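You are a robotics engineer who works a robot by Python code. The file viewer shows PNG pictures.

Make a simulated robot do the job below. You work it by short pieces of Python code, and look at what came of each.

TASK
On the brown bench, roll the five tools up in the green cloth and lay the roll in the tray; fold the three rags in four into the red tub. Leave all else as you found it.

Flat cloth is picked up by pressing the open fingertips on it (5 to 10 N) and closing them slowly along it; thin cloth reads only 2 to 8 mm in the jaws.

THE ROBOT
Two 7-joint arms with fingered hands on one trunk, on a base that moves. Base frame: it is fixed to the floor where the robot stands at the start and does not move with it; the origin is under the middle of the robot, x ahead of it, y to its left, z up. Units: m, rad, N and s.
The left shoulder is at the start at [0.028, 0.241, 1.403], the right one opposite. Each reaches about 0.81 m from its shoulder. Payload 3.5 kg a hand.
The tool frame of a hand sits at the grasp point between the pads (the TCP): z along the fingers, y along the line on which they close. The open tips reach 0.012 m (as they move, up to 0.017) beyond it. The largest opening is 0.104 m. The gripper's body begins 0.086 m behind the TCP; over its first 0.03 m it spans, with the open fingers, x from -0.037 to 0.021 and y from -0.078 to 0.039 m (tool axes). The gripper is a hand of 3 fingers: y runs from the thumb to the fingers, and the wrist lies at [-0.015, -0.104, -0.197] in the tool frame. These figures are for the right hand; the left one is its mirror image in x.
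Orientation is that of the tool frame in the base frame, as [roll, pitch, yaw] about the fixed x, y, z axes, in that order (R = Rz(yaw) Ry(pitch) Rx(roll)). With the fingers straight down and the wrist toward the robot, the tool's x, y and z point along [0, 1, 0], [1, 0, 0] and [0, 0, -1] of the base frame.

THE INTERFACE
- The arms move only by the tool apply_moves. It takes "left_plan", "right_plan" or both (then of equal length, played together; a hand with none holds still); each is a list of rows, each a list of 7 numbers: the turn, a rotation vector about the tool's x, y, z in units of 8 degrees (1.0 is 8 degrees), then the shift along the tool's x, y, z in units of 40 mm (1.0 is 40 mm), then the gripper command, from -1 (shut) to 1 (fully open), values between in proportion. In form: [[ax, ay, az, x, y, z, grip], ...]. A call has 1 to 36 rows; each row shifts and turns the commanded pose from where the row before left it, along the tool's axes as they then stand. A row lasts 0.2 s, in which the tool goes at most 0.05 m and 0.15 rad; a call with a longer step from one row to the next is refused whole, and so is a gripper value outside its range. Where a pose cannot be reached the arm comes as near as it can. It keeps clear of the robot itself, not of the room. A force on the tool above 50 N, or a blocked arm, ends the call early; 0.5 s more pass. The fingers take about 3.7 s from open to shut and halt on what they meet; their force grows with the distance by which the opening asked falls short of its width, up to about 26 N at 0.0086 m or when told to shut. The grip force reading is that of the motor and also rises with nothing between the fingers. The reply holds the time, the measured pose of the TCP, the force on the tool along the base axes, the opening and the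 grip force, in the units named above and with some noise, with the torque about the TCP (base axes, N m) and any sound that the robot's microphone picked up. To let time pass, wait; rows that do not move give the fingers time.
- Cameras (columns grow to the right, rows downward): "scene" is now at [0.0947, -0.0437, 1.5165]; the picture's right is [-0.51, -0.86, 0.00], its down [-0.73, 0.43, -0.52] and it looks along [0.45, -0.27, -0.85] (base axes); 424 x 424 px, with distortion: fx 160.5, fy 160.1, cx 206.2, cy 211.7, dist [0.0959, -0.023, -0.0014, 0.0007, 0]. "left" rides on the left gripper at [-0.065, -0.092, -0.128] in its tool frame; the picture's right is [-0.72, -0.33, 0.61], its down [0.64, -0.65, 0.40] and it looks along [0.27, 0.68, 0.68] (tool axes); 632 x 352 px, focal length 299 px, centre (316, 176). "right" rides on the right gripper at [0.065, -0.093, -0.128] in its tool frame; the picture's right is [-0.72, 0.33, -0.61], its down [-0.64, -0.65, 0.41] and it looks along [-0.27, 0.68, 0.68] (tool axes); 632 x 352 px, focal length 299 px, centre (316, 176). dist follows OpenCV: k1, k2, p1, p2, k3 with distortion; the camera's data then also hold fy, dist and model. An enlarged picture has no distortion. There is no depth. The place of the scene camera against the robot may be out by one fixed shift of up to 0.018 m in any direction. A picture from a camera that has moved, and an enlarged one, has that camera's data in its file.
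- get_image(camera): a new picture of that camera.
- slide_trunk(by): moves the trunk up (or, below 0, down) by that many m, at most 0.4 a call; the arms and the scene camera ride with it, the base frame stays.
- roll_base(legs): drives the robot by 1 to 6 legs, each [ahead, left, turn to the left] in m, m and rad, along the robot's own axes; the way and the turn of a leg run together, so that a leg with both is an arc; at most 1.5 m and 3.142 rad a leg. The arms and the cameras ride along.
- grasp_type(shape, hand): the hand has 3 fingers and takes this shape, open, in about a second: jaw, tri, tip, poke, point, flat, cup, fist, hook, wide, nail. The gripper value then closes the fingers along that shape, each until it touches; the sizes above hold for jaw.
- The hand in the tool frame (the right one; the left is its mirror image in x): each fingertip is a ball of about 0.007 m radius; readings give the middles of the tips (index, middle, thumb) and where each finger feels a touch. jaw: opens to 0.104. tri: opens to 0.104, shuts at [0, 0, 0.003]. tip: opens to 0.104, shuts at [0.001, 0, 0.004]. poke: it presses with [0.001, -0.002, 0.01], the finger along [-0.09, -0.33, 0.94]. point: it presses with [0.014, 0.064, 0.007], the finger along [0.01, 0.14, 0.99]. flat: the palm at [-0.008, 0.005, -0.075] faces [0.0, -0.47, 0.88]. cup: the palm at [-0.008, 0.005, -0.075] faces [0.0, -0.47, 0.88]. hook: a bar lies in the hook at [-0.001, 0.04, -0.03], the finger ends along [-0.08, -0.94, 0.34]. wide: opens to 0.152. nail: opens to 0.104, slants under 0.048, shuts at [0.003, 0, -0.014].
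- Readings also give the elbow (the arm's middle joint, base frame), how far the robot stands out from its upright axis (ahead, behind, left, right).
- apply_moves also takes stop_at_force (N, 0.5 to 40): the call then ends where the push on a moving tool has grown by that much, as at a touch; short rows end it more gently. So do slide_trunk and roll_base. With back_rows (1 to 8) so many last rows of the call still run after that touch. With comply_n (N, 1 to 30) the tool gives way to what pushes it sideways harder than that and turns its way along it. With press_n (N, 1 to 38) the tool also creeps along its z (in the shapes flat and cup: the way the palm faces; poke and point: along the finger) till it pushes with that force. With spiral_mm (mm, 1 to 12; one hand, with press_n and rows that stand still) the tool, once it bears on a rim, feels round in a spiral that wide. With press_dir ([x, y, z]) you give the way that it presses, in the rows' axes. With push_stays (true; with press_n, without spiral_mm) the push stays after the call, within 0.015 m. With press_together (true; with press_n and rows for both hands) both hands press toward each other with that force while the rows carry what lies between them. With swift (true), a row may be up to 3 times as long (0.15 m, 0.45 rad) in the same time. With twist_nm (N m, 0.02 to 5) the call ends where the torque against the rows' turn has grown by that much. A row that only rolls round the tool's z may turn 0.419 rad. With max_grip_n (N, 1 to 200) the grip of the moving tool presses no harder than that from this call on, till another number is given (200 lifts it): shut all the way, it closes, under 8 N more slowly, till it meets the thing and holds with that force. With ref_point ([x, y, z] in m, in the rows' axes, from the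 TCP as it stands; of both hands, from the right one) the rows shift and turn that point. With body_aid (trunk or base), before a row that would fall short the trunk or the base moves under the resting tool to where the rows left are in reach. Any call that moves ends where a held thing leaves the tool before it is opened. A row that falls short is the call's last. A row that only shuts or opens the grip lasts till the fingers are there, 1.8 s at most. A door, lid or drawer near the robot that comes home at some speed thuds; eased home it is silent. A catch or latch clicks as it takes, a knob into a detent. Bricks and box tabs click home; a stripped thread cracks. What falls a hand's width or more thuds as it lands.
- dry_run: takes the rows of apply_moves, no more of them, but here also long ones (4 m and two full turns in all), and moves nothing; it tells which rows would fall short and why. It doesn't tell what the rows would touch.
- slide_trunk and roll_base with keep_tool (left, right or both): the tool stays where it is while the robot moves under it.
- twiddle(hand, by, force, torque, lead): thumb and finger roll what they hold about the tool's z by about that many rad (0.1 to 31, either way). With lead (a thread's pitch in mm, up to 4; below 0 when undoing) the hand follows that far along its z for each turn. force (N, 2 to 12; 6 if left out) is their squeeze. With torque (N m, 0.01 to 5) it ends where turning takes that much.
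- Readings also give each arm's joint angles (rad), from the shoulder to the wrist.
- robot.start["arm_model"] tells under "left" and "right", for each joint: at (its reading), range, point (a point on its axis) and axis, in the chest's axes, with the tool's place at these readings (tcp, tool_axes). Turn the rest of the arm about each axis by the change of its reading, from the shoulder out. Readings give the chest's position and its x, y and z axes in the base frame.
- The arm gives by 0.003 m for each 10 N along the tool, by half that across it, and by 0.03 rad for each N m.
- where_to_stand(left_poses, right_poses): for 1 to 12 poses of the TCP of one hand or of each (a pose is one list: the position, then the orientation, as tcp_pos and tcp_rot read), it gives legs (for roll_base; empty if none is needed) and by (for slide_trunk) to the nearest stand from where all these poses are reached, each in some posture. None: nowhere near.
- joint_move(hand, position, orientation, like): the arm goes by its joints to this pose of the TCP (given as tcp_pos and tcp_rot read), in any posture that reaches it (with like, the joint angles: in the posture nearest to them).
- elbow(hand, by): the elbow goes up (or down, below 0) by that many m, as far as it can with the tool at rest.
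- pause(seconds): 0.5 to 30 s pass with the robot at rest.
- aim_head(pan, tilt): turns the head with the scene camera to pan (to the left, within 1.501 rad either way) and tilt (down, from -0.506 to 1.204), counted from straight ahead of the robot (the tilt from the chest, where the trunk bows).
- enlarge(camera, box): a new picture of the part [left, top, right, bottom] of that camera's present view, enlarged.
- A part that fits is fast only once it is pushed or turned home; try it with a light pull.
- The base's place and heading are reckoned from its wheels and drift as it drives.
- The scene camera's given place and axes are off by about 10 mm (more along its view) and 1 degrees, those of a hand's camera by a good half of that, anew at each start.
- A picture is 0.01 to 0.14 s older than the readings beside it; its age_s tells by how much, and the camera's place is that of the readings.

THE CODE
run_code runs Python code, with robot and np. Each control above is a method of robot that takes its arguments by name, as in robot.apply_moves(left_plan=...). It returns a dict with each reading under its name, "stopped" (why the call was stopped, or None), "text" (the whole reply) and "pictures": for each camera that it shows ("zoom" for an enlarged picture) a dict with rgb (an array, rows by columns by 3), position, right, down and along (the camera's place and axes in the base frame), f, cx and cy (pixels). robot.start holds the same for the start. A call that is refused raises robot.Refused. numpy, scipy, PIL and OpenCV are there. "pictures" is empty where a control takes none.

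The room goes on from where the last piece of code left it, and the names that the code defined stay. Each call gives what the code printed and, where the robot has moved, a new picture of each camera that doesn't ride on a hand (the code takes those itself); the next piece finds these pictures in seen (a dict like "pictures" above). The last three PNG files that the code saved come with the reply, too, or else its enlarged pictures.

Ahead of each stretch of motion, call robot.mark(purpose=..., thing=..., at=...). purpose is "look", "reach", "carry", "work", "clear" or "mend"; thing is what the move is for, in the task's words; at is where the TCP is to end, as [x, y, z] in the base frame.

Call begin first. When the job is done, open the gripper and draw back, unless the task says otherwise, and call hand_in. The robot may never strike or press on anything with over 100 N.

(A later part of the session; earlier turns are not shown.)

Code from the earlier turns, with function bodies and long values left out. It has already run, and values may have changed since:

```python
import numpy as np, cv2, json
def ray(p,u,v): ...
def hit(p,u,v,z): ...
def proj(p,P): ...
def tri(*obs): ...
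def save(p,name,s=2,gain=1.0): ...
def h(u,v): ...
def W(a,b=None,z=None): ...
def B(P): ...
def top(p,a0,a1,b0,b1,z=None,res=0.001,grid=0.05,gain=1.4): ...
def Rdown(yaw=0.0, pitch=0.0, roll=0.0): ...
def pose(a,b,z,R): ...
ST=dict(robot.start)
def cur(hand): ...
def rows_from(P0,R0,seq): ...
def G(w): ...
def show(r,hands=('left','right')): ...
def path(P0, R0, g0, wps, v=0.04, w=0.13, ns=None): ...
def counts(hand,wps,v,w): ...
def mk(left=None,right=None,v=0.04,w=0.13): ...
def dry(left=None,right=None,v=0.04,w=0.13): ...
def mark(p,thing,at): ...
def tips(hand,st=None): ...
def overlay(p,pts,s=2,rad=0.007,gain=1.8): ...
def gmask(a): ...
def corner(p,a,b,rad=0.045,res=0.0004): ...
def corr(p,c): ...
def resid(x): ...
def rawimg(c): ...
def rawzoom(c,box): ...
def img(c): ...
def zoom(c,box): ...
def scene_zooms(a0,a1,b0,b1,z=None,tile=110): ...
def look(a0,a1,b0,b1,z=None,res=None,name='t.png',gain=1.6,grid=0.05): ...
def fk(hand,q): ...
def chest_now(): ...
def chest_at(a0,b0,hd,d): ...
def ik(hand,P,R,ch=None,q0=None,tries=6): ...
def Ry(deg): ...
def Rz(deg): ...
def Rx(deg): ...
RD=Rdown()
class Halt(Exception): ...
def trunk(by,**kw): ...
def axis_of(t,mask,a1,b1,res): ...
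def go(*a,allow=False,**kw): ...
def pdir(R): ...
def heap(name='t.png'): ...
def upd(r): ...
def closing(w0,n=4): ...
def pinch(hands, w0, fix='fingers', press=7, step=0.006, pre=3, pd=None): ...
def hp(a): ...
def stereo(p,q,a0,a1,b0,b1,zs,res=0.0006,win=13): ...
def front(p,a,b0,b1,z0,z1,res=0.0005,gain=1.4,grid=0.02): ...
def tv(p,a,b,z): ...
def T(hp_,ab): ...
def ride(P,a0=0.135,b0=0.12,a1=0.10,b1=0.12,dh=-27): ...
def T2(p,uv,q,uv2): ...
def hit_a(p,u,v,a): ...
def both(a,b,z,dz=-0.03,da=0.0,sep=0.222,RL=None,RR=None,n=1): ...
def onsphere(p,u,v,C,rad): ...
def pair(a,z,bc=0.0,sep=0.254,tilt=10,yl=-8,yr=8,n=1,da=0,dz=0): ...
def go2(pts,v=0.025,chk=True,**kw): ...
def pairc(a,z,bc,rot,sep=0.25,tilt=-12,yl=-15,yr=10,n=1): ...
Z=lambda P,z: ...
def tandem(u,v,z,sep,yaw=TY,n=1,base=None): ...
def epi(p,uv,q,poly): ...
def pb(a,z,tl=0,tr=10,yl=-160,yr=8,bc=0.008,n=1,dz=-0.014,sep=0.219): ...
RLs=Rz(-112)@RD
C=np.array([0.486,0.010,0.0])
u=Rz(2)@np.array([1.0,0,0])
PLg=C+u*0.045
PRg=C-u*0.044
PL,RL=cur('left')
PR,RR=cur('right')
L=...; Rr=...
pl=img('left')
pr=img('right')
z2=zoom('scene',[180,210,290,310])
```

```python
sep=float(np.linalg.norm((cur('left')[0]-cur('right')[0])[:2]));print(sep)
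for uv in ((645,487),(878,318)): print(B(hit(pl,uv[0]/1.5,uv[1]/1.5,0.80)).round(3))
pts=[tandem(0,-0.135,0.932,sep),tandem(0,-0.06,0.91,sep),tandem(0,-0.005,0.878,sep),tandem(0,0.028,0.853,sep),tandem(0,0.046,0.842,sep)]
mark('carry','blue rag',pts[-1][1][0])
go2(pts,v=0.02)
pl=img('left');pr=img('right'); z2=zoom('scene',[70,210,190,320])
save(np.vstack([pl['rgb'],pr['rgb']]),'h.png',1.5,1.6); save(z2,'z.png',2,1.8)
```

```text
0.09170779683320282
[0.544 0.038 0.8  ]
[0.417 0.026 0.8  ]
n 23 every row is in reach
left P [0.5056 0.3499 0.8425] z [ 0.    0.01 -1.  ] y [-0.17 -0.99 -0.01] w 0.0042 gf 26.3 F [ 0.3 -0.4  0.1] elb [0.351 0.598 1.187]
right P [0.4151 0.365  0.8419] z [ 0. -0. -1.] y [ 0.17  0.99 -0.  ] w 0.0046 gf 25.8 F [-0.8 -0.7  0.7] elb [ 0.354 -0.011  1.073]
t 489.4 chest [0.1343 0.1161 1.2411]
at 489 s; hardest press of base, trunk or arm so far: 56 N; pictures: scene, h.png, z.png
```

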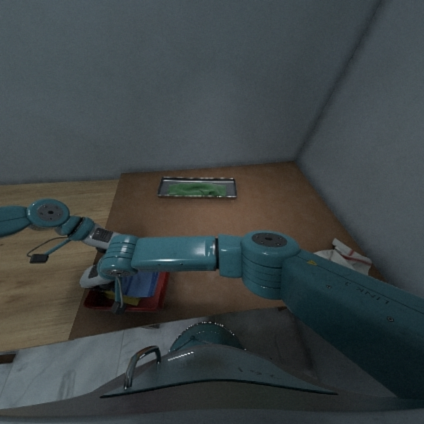

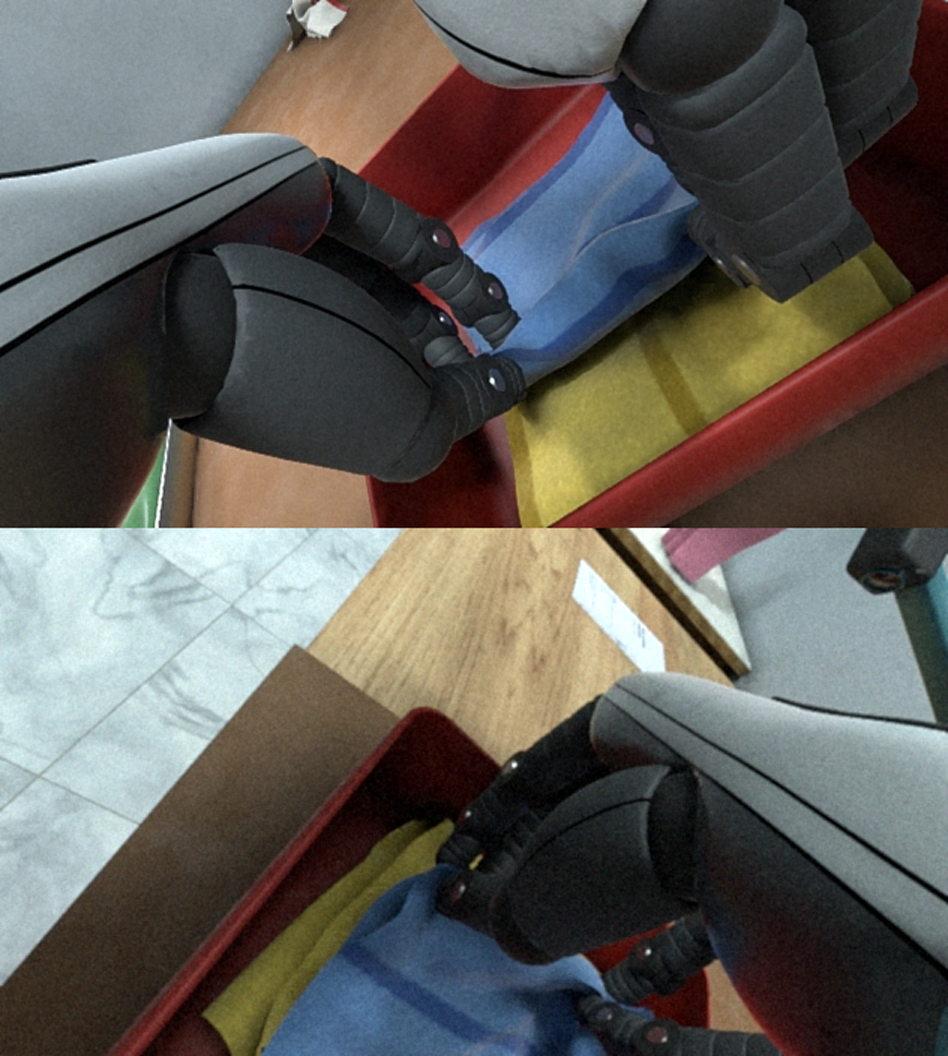

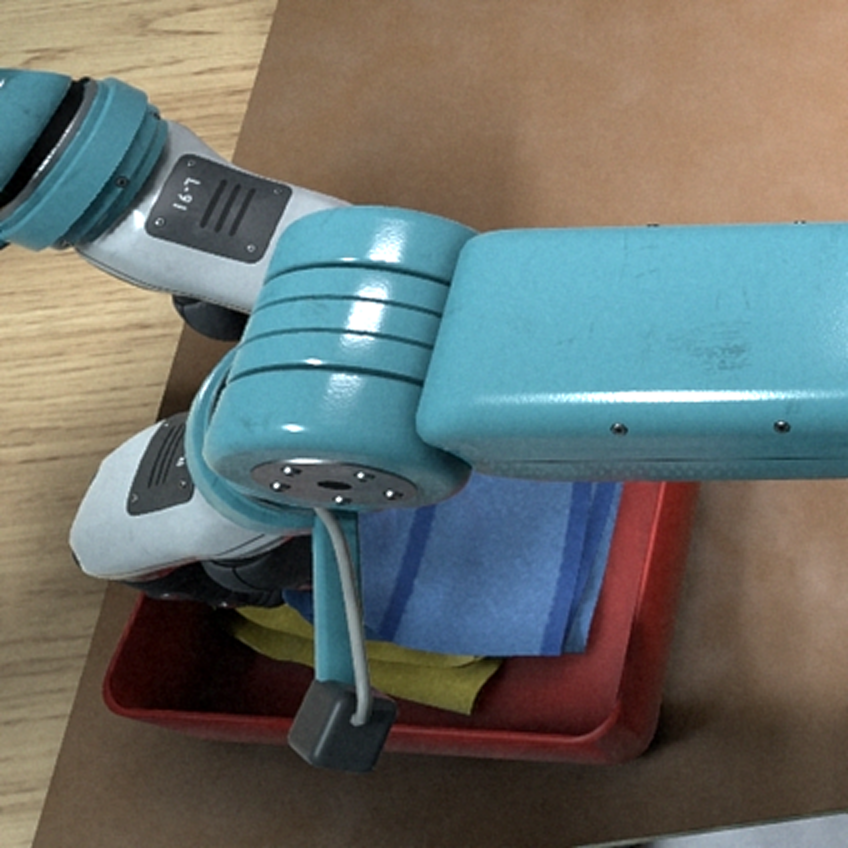

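```python
mark('clear','blue rag',tandem(0,0.046,0.90,sep)[1][0])
go([(None,None,G(0.022),2)],[(None,None,G(0.022),2)],allow=True)
a=tandem(0,0.046,0.89,sep+0.008,n=3)
L=[a[0],([0.53,0.36,0.93],Rz(-80)@RD,G(0.025)),([0.535,0.35,0.935],Rz(-72)@RD,None)]
Rr=[a[1],([0.42,0.20,0.93],Rz(62)@RD,G(0.045)),([0.42,-0.06,0.905],Rz(5)@RD,None)]
mark('reach','grey rag',[0.42,-0.06,0.905])
if dry(L,Rr): go(L,Rr)
z1=zoom('scene',[70,210,190,320]); z2=zoom('scene',[295,225,385,300])
pl=img('left');pr=img('right')
save(pl,'h.png',1.5,1.5); save(z1,'z1.png',2,1.8); save(z2,'z.png',2,1.8)
```

```text
left P [0.5056 0.3499 0.8427] z [ 0.    0.01 -1.  ] y [-0.17 -0.99 -0.01] w 0.0217 gf 0.0 F [ 0.5 -0.3  0.2] elb [0.352 0.599 1.187]
right P [0.4152 0.365  0.842 ] z [ 0. -0. -1.] y [0.17 0.99 0.  ] w 0.0213 gf 0.0 F [ 0.1 -0.9  0.2] elb [ 0.354 -0.011  1.073]
t 490.7 chest [0.1343 0.1164 1.2411]
n 16 every row is in reach
left P [0.5351 0.3499 0.9352] z [-0. -0. -1.] y [ 0.31 -0.95  0.  ] w 0.0247 gf 0.0 F [-0.3  0.3  0.5] elb [0.315 0.625 1.224]
right P [ 0.4194 -0.0604  0.9056] z [-0.  0. -1.] y [ 1.    0.09 -0.  ] w 0.0418 gf 0.0 F [-0.9  1.   0.5] elb [ 0.244 -0.354  1.08 ]
t 494.5 chest [0.1344 0.1165 1.2408]
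at 495 s; hardest press of base, trunk or arm so far: 56 N; pictures: scene, h.png, z1.png, z.png
```

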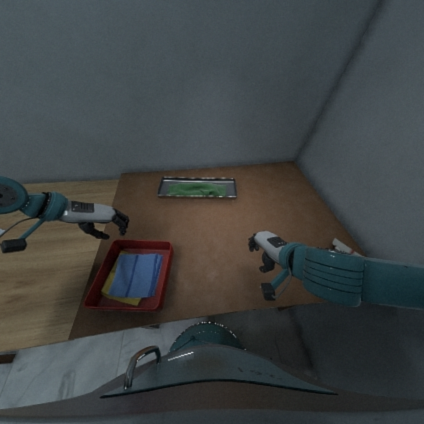

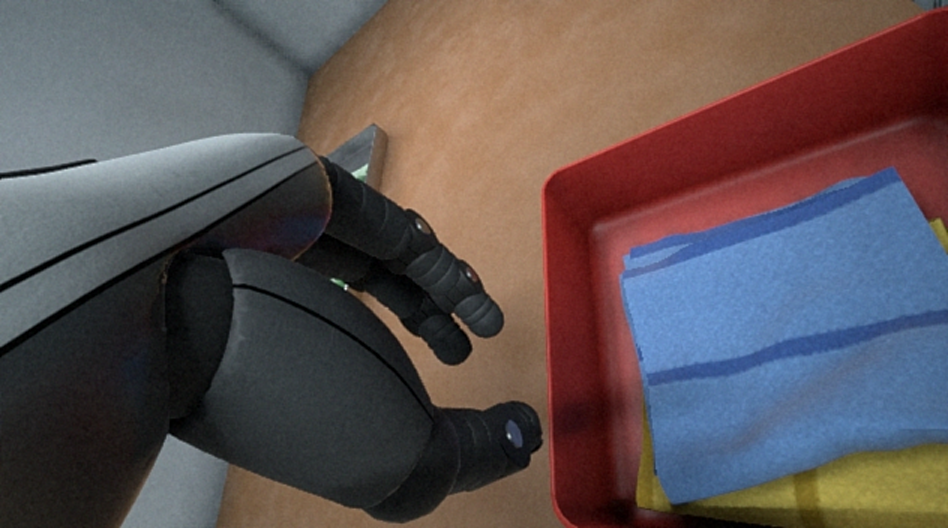

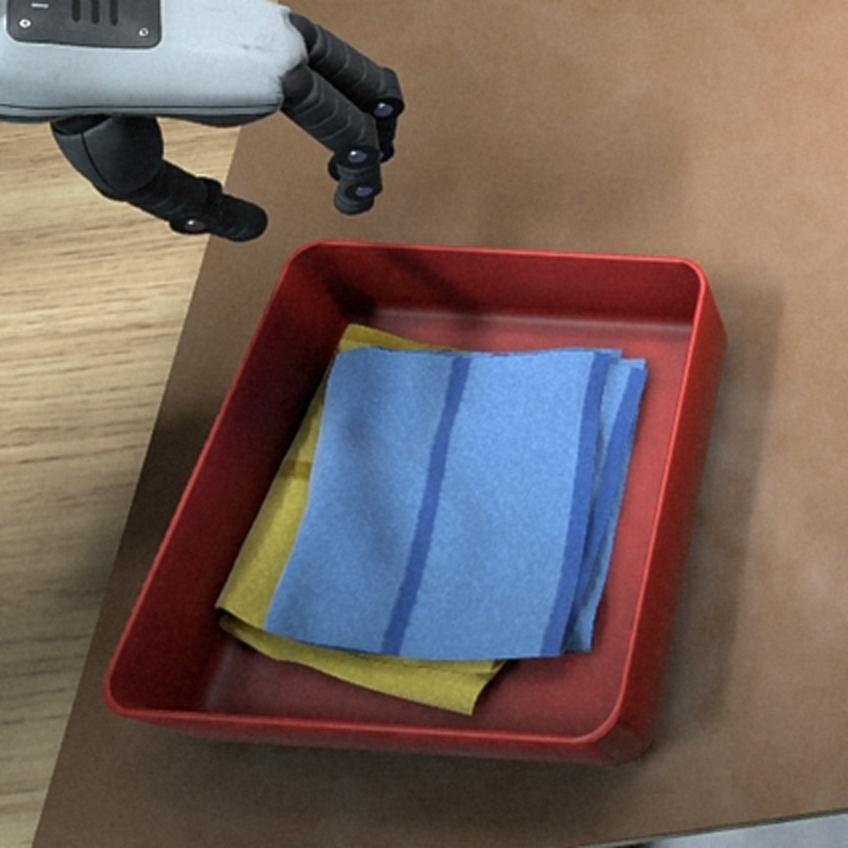

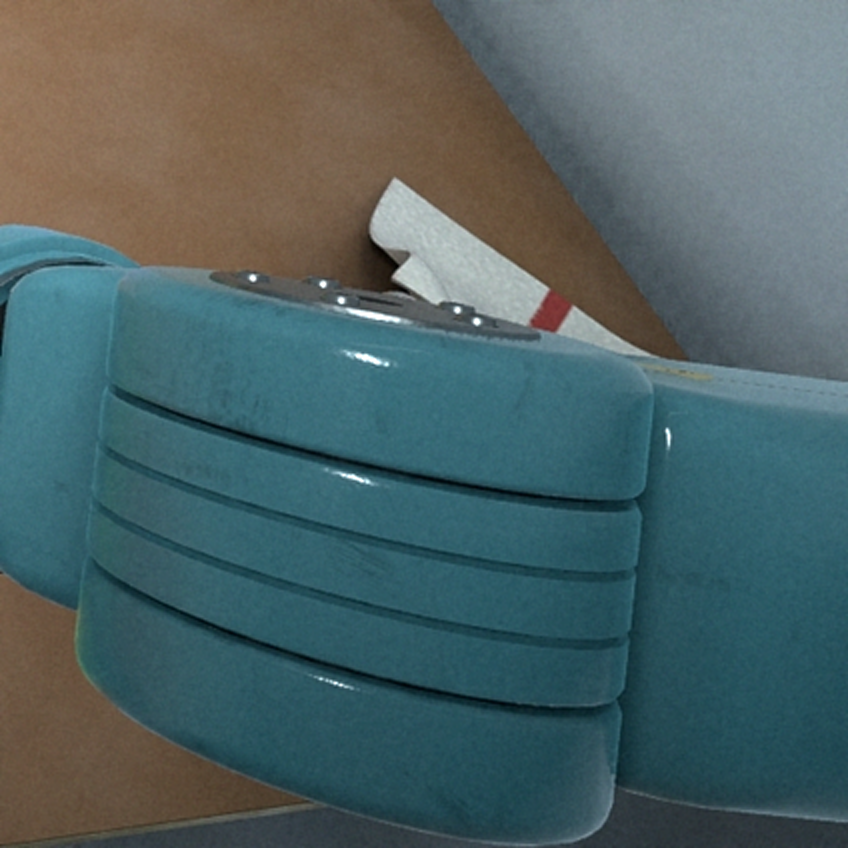

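```python
RR=Rz(-75)@RD
print(ik('right',[0.42,-0.235,0.875],RR),ik('right',[0.41,-0.31,0.793],RR))
mark('reach','grey rag',[0.42,-0.235,0.875])
wp=[([0.42,-0.235,0.875],RR,G(0.05))]
if dry(None,wp): go(None,wp)
pr=img('right'); save(pr,'h.png',2,1.3)
ps=look(0.30,0.56,-0.52,-0.22,name='t.png',gain=1.5)
```

```text
(np.float64(0.0), array([ 0.97,  1.  , -1.43,  2.25,  0.57, -1.95,  2.4 ]), array([ 0.243, -0.378,  1.121]), array([ 0.387, -0.17 ,  1.028])) (np.float64(0.0), array([ 0.43,  1.06, -1.  ,  2.02,  0.29, -1.64,  2.15]), array([ 0.166, -0.382,  1.084]), array([ 0.377, -0.245,  0.946]))
n 11 every row is in reach
right P [ 0.4199 -0.2349  0.8745] z [-0.  0. -1.] y [ 0.26 -0.97 -0.  ] w 0.0483 gf 0.1 F [-0.5  0.2  0.2] elb [ 0.225 -0.371  1.093]
t 497.2 chest [0.1339 0.1165 1.2414]
t.png res 0.00030000000000000003 a1 0.56 b1 -0.22
at 497 s; hardest press of base, trunk or arm so far: 56 N; pictures: scene, h.png, t.png
```

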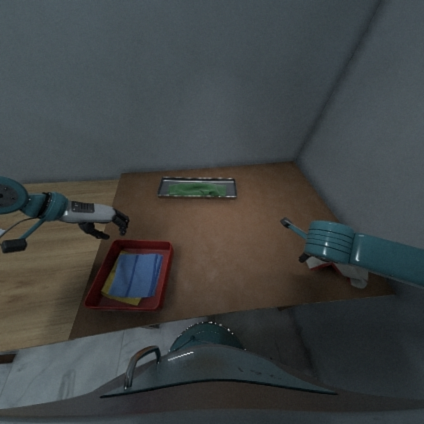

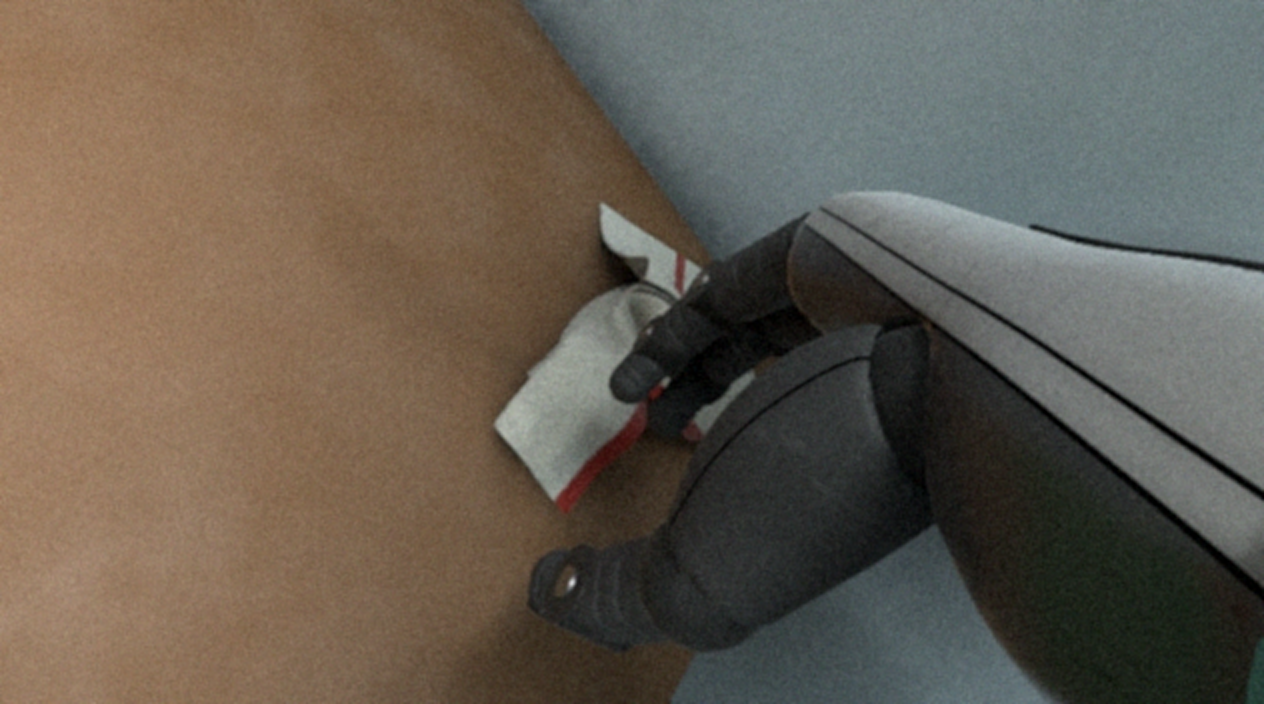

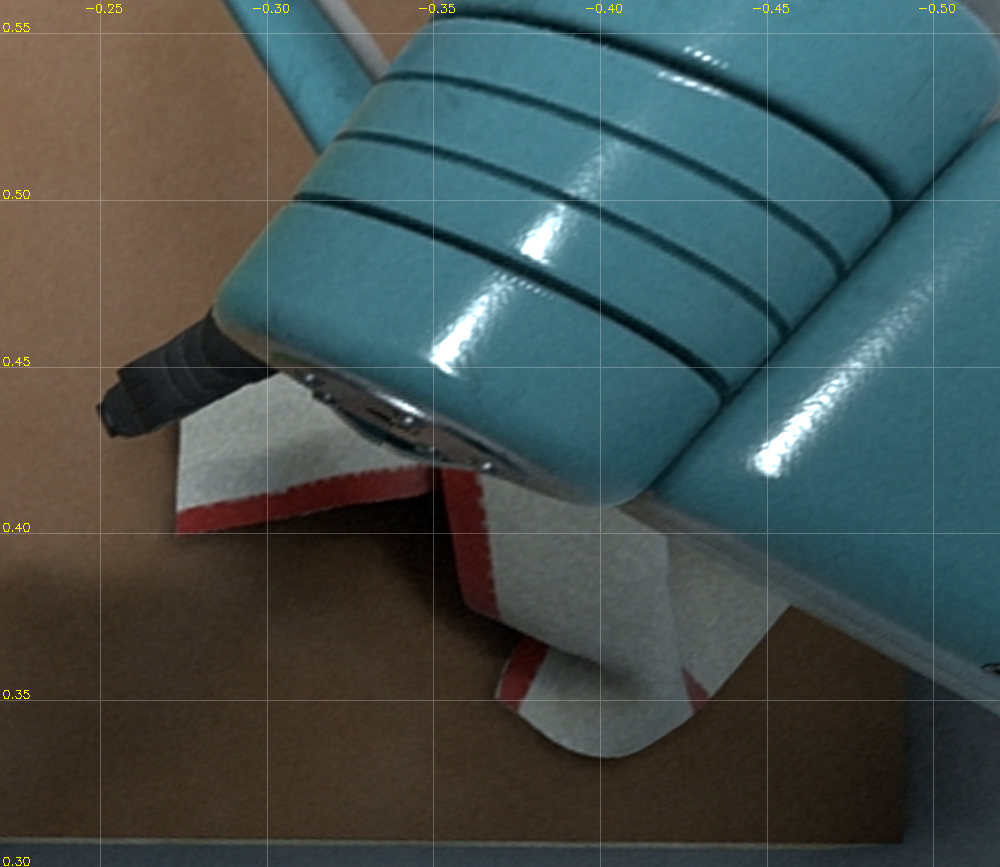

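```python
zr=zoom('right',[230,150,360,270]); z2=zoom('scene',[298,248,332,282])
save(zr,'h.png',2,1.5); save(z2,'z.png',2,1.9)
print(proj(pl,W(0.40,-0.273,0.79)))
```

```text
[[392.5275 -82.9091]]
at 497 s; hardest press of base, trunk or arm so far: 56 N; pictures: h.png, z.png
```

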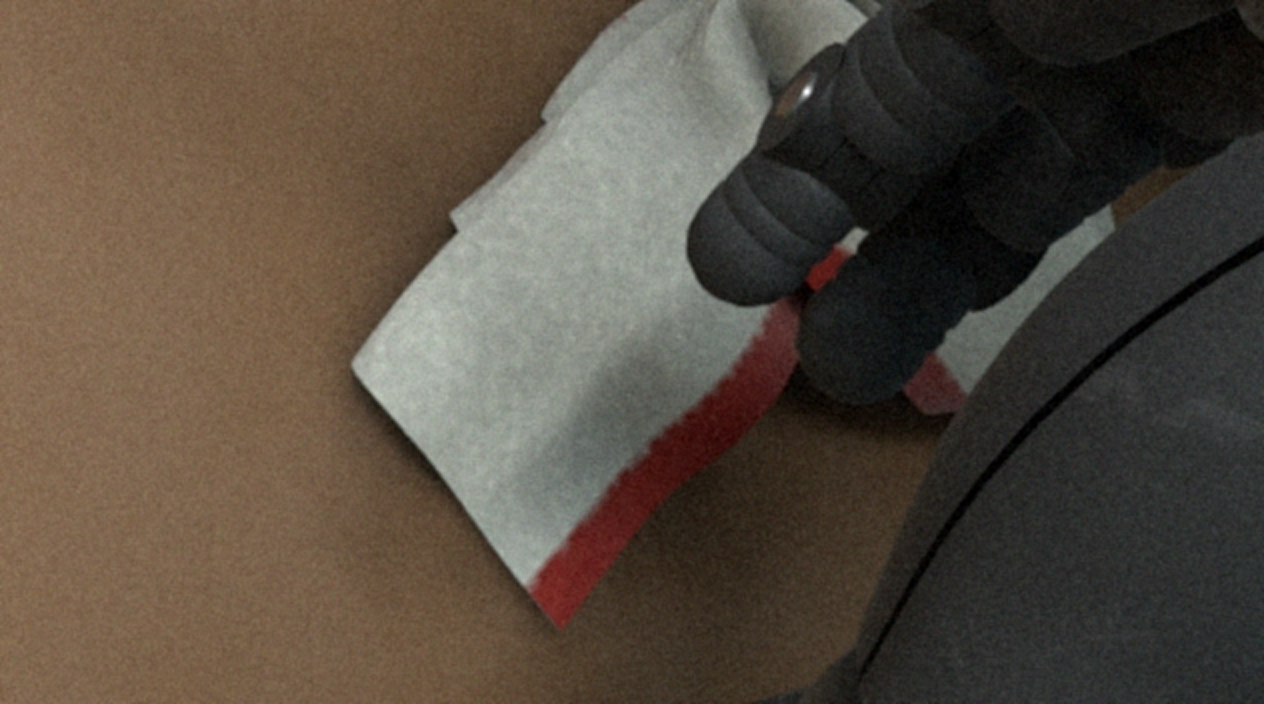

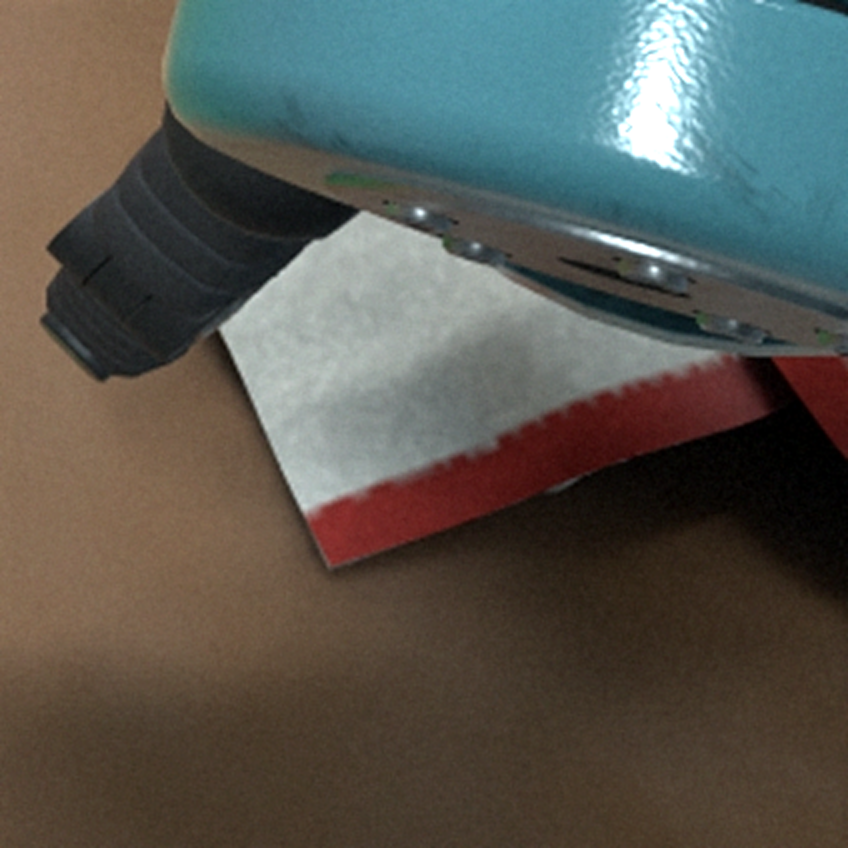

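```python
print('A',T2(zr,(562,632),z2,(330,571)), B(hit(zr,*h(562,632),0.783)).round(4),B(hit(z2,*h(330,571),0.783)).round(4))
print('fold end',B(hit(zr,*h(351,367),0.788)).round(4))
poly=[(330,571),(450,530),(560,487),(650,452),(785,405)]
for uv in ((620,555),(680,487),(740,440),(790,380)): print(uv,epi(zr,uv,z2,poly))
```

```text
A (array([ 0.3978, -0.2701,  0.7842]), 0.0004) [ 0.3975 -0.2704  0.783 ] [ 0.3981 -0.2713  0.783 ]
fold end [ 0.4472 -0.2679  0.788 ]
(620, 555) (array([ 0.3997, -0.2839,  0.787 ]), 0.0001)
(680, 487) (array([ 0.4012, -0.2958,  0.7932]), 0.0001)
(740, 440) (array([ 0.4016, -0.3026,  0.803 ]), 0.0001)
(790, 380) (array([ 0.4031, -0.314 ,  0.8078]), 0.0001)
at 497 s; hardest press of base, trunk or arm so far: 56 N; pictures: none, as the robot has not moved
```

```python
R=Rz(-86)@Ry(-5)@RD; Pc=np.array([0.4145,-0.3035])
mark('reach','grey rag',[*Pc,0.795])
wp=[([Pc[0],Pc[1]+0.004,0.83],R,G(0.036)),([*Pc,0.7965],R,None,3)]
if dry(None,wp+[([Pc[0],Pc[1]-0.02,0.786],R,None)]):
    go(None,wp); pr=zoom('right',[220,150,400,330])
    save(pr,'h.png',2,1.5)
```

```text
n 6 every row is in reach
right P [ 0.4149 -0.3038  0.7967] z [ 0.   -0.09 -1.  ] y [ 0.07 -0.99  0.09] w 0.035 gf 0.0 F [-0.6 -0.1  1.2] elb [ 0.208 -0.37   1.081]
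t 498.7 chest [0.1342 0.1165 1.2411]
at 499 s; hardest press of base, trunk or arm so far: 56 N; pictures: scene, h.png
```

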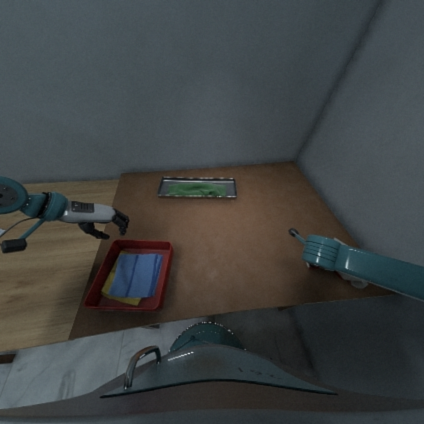

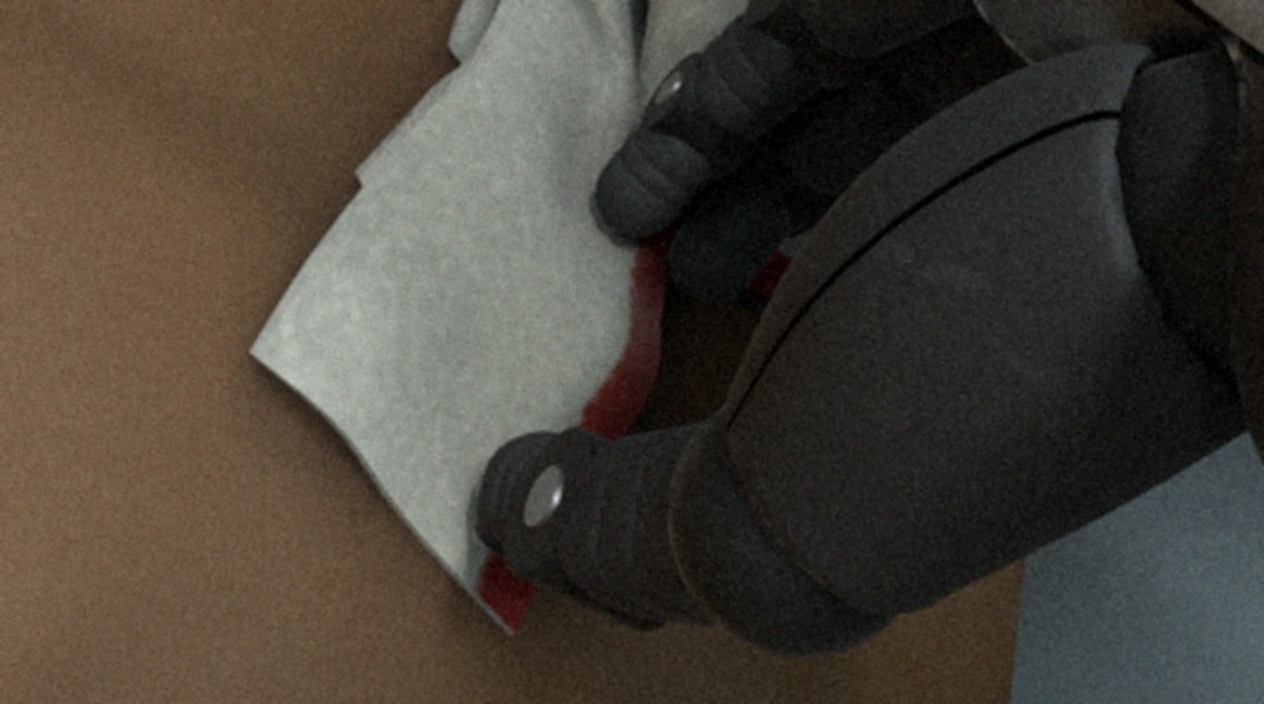

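```python
r=pinch(['right'],0.035,fix='fingers',press=5,pre=2)
print(ST['right_touch'])
pr=zoom('right',[220,150,400,330]); save(pr,'h.png',2,1.6)
```

```text
right P [ 0.4163 -0.3214  0.7948] z [ 0.01 -0.09 -1.  ] y [ 0.07 -0.99  0.09] w 0.008 gf 26.5 F [-0.4  0.5  2.7] elb [ 0.201 -0.375  1.087]
t 501.1 chest [0.134  0.1166 1.2411]
[[0.004, 0.0119, 0.0118], None, None]
at 501 s; hardest press of base, trunk or arm so far: 56 N; pictures: scene, h.png
```

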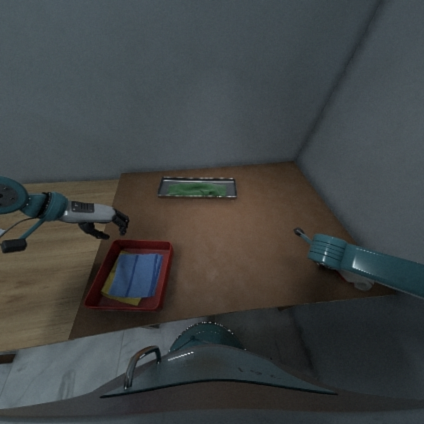

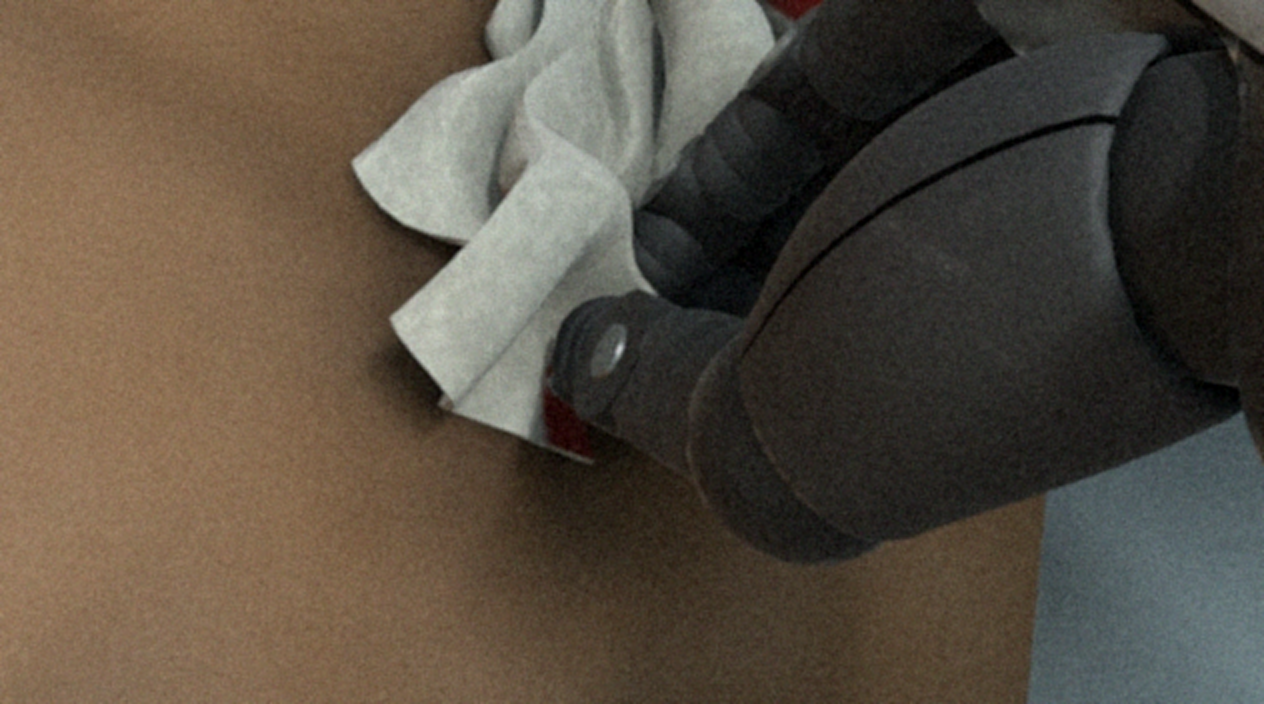

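```python
mark('carry','grey rag',[0.60,-0.03,1.16])
P=cur('right')[0]
Rr=[(Z(P+[0.003,0.003,0],0.83),None,None,2),([0.51,-0.28,0.98],Rz(-50)@Ry(-8)@RD,None),([0.58,-0.17,1.11],Rz(-18)@Ry(-16)@RD,None),([0.60,-0.03,1.16],Rz(5)@Ry(-18)@RD,None)]
L=[([0.537,0.34,0.935],Rz(-68)@RD,G(0.022)),([0.55,0.26,0.94],Rz(-45)@Rx(-20)@RD,None),([0.555,0.19,0.94],Rz(-22)@Rx(-42)@RD,None),([0.555,0.115,0.935],Rz(-8)@Rx(-62)@RD,None)]
if dry(L,Rr,v=0.03): go(L,Rr,v=0.03)
pl=img('left');pr=img('right'); z2=zoom('scene',[185,130,295,240])
save(np.vstack([pl['rgb'],pr['rgb']]),'h.png',1.5,1.4); save(z2,'z.png',2,1.6)
```

```text
n 20 every row is in reach
left P [0.5559 0.1151 0.9349] z [-0.12 -0.87 -0.47] y [ 0.99 -0.14  0.  ] w 0.0236 gf 0.1 F [0.1 1.9 3.4] elb [0.336 0.545 1.063]
right P [ 0.6003 -0.0313  1.1598] z [ 0.31  0.03 -0.95] y [0.95 0.08 0.31] w 0.0049 gf 25.6 F [-1.3  0.2  0.4] elb [ 0.368 -0.304  1.2  ]
t 505.7 chest [0.1342 0.1162 1.241 ]
at 507 s; hardest press of base, trunk or arm so far: 56 N; pictures: scene, h.png, z.png
```

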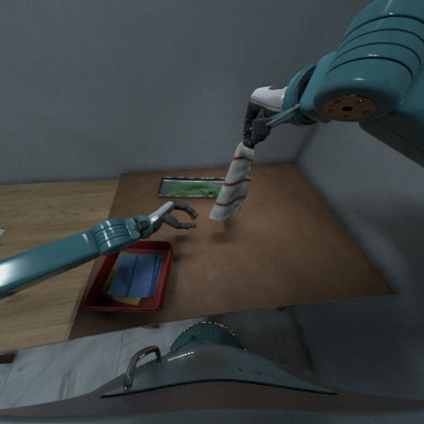

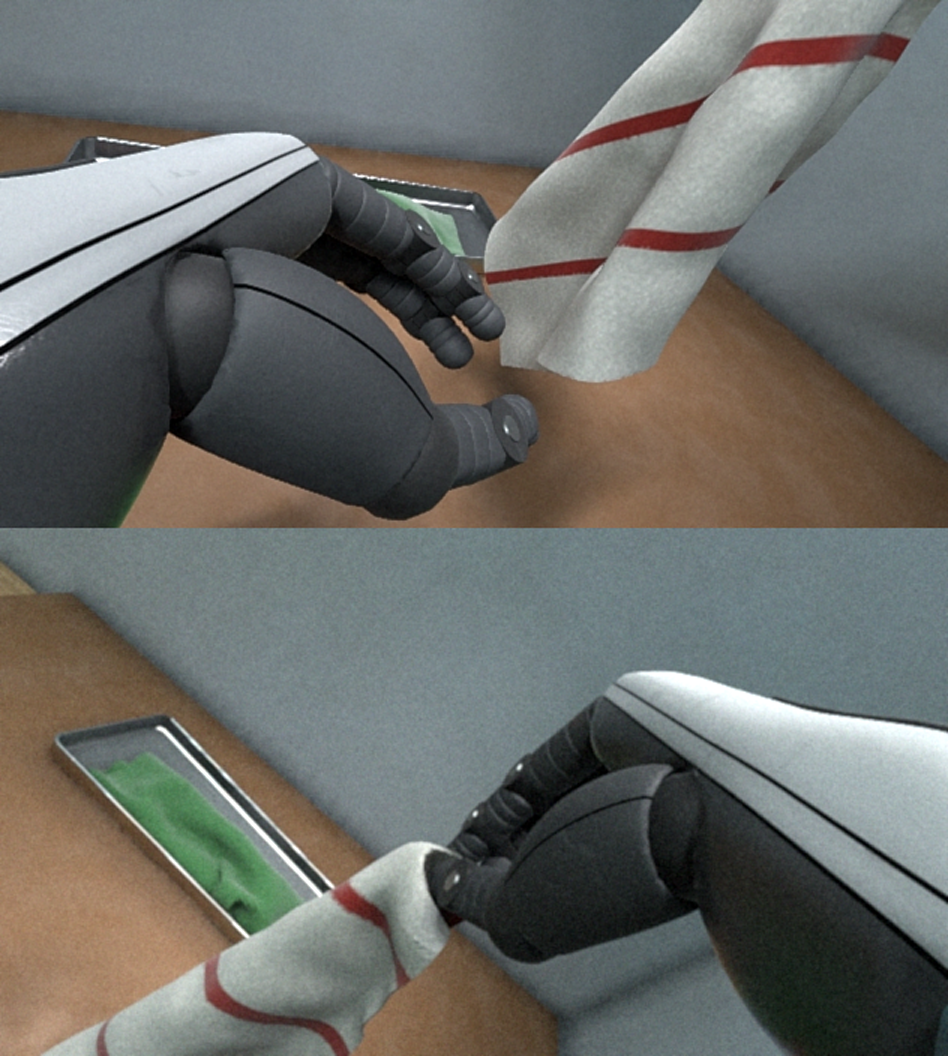

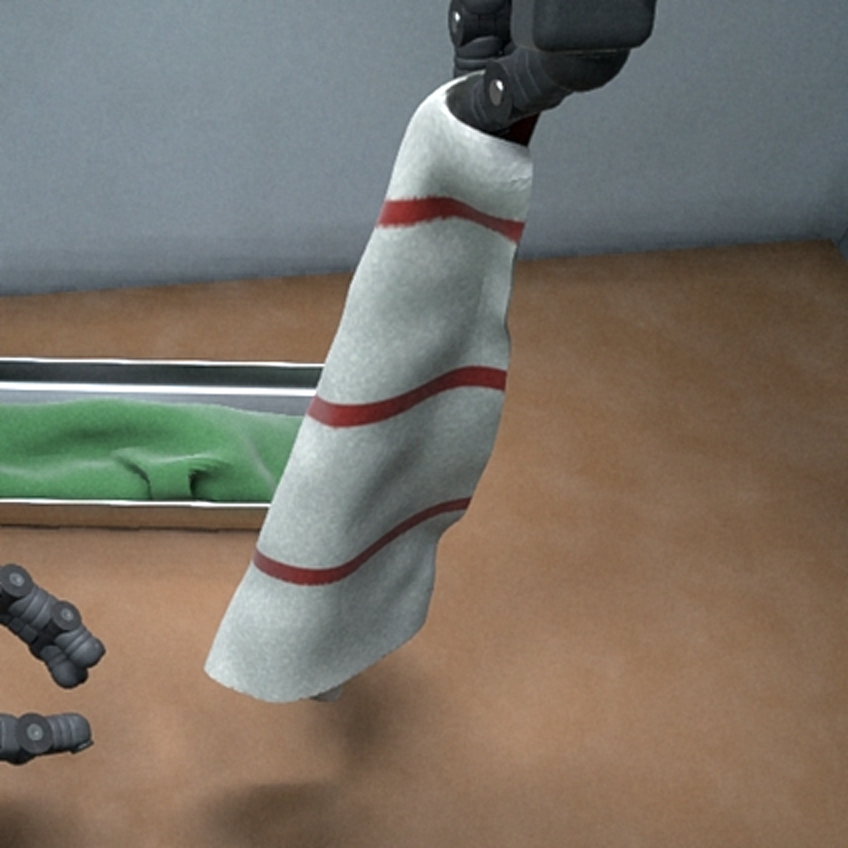

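```python
for yaw,roll,P in ((0,-60,[0.60,-0.08,1.15]),(15,-70,[0.60,-0.06,1.15]),(30,-80,[0.62,-0.05,1.15]),(0,-80,[0.58,-0.10,1.15]),(-15,-60,[0.58,-0.10,1.15]),(15,-90,[0.60,-0.08,1.15])):
    R=Rz(yaw)@Rx(roll)@RD
    print('---',yaw,roll,P,ik('right',P,R))
    dry(None,[(P,R,None)],v=0.03)
z1=zoom('scene',[205,170,265,230]); save(z1,'z.png',2,1.6)
```

```text
--- 0 -60 [0.6, -0.08, 1.15] (np.float64(0.0), array([ 2.06,  0.13, -1.93,  1.71,  1.  , -1.95,  0.93]), array([ 0.407, -0.169,  1.345]), array([0.529, 0.045, 1.24 ]))
n 9 every row is in reach
--- 15 -70 [0.6, -0.06, 1.15] (np.float64(0.0), array([ 2.04,  0.12, -1.96,  1.88,  0.79, -1.95,  0.81]), array([ 0.41 , -0.169,  1.337]), array([0.495, 0.056, 1.217]))
n 10 every row is in reach
--- 30 -80 [0.62, -0.05, 1.15] (np.float64(0.0), array([ 1.82,  0.24, -1.85,  2.  ,  0.3 , -1.94,  0.47]), array([ 0.416, -0.205,  1.275]), array([0.484, 0.043, 1.191]))
n 11 every row is in reach
--- 0 -80 [0.58, -0.1, 1.15] (np.float64(0.0), array([ 2.2 , -0.07, -2.26,  1.77,  1.11, -1.95,  0.99]), array([ 0.398, -0.114,  1.373]), array([0.509, 0.048, 1.191]))
n 12 every row is in reach
--- -15 -60 [0.58, -0.1, 1.15] (np.float64(0.0), array([ 2.17,  0.04, -2.1 ,  1.59,  1.28, -1.95,  1.09]), array([ 0.399, -0.143,  1.37 ]), array([0.543, 0.039, 1.24 ]))
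n 10 every row is in reach
--- 15 -90 [0.6, -0.08, 1.15] (np.float64(0.0), array([ 2.16, -0.08, -2.31,  1.87,  0.83, -1.95,  0.91]), array([ 0.403, -0.111,  1.361]), array([0.491, 0.05 , 1.165]))
n 13 every row is in reach
at 509 s; hardest press of base, trunk or arm so far: 56 N; pictures: scene, z.png
```

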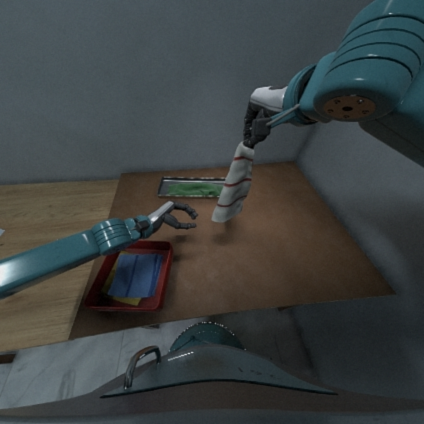

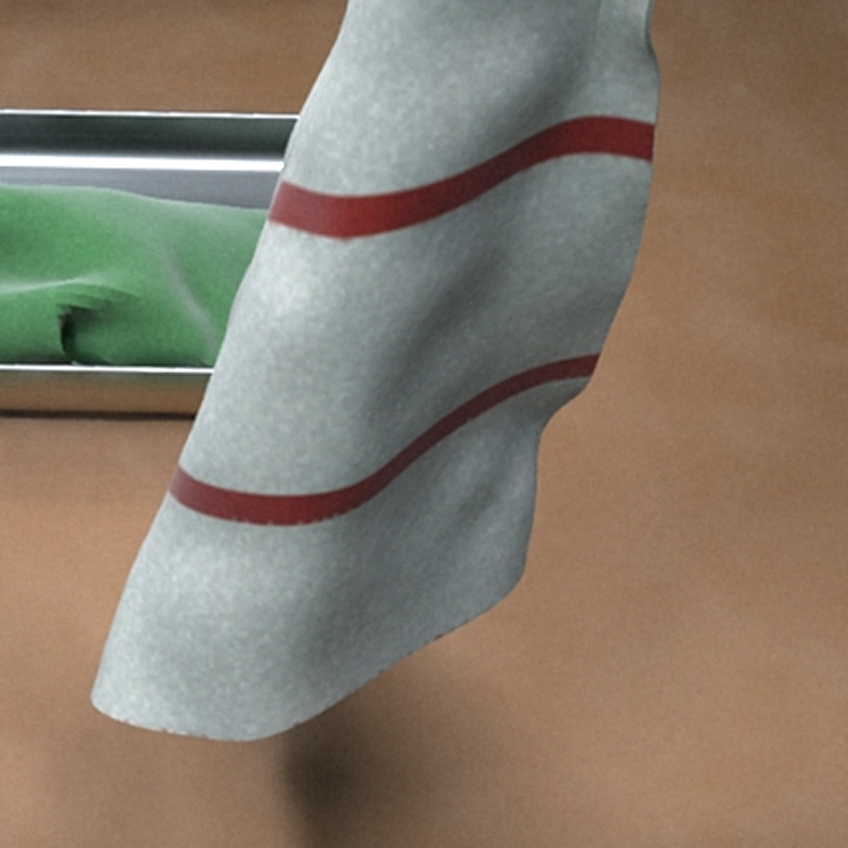

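```python
mark('work','grey rag',[0.59,-0.085,1.16])
wp=[([0.59,-0.085,1.16],Rz(3)@Rx(-78)@RD,None)]
if dry(None,wp,v=0.03): go(None,wp,v=0.03,allow=True)
upd(robot.pause(seconds=0.5))
pl=img('left');pr=img('right'); z2=zoom('scene',[200,135,310,245])
save(np.vstack([pl['rgb'],pr['rgb']]),'h.png',1.5,1.4); save(z2,'z.png',2,1.6)
```

```text
n 11 every row is in reach
right P [ 0.59   -0.0855  1.1593] z [ 0.05 -0.98 -0.21] y [ 1.    0.05 -0.  ] w 0.0049 gf 25.8 F [-2.1  0.4 -3.9] elb [ 0.405 -0.133  1.358]
t 511.9 chest [0.134  0.1162 1.2416]
at 513 s; hardest press of base, trunk or arm so far: 56 N; pictures: scene, h.png, z.png
```

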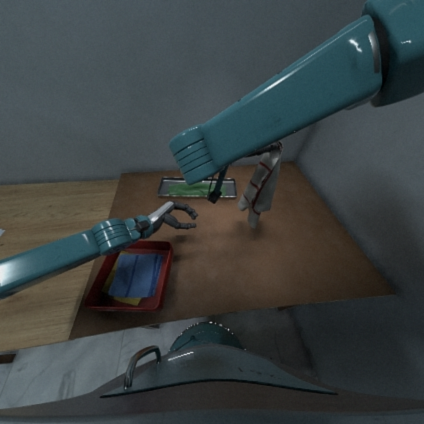

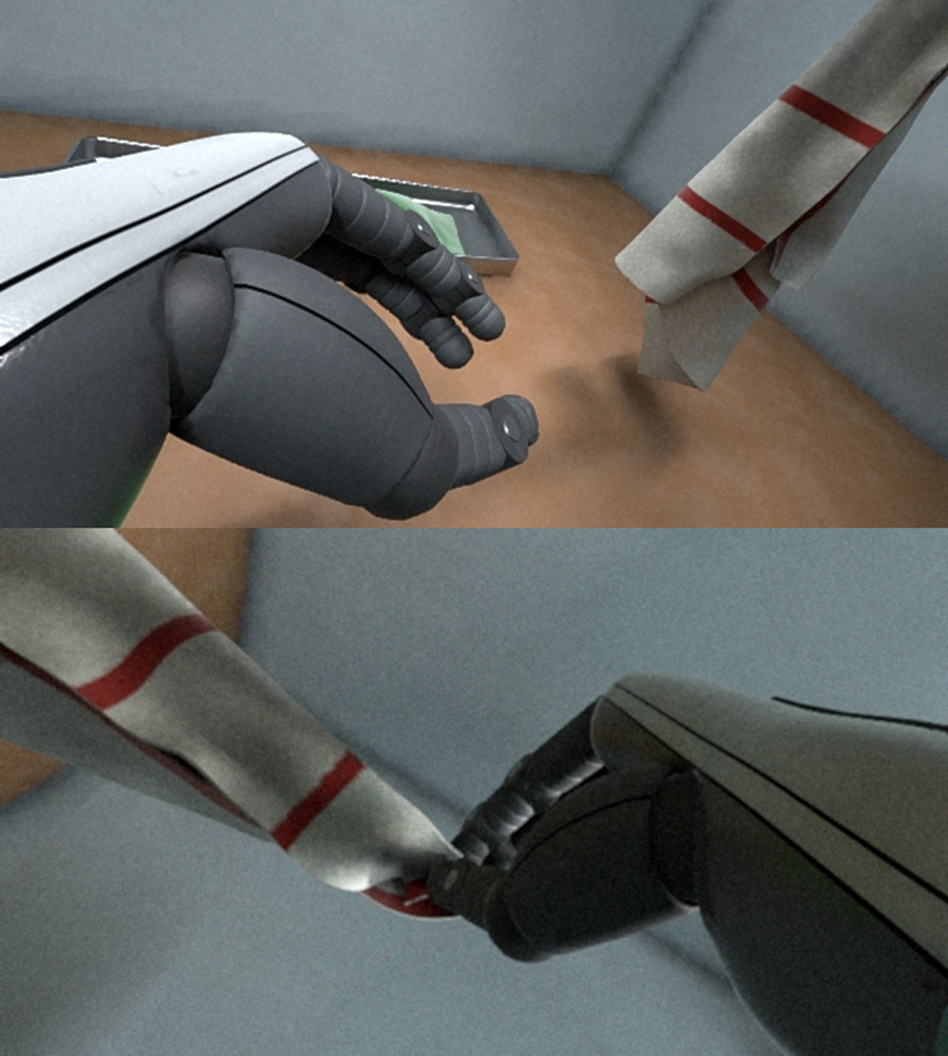

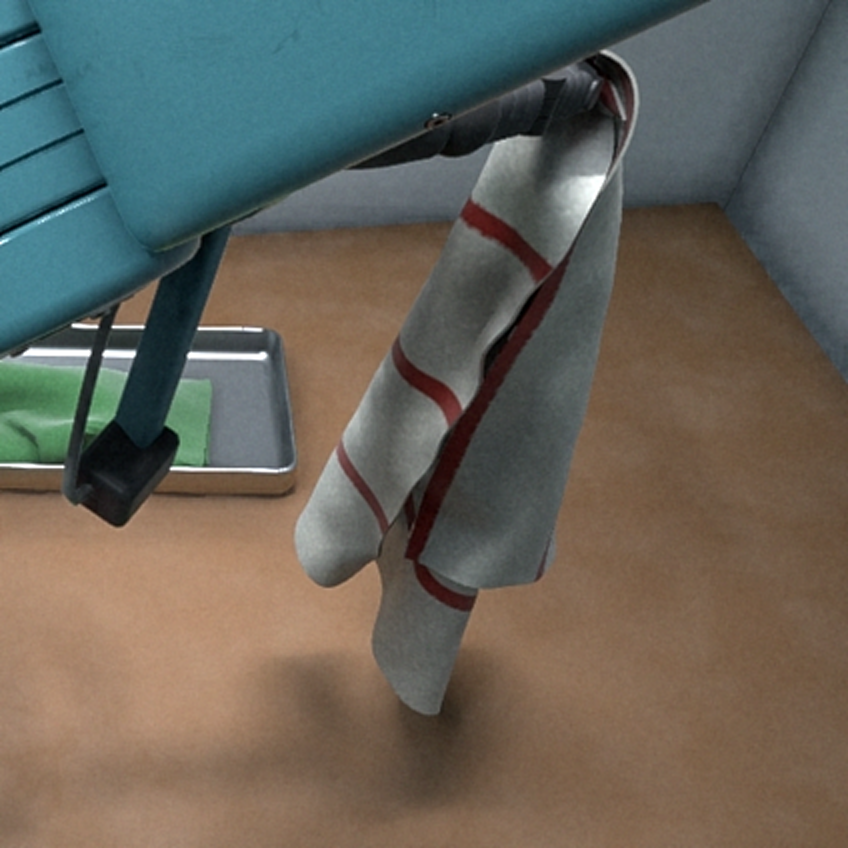

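```python
zl=zoom('left',[440,110,590,230]); z2=zoom('scene',[232,182,277,227])
save(zl,'h.png',2,1.9); save(z2,'z.png',2,1.9)
```

```text
at 514 s; hardest press of base, trunk or arm so far: 56 N; pictures: h.png, z.png
```

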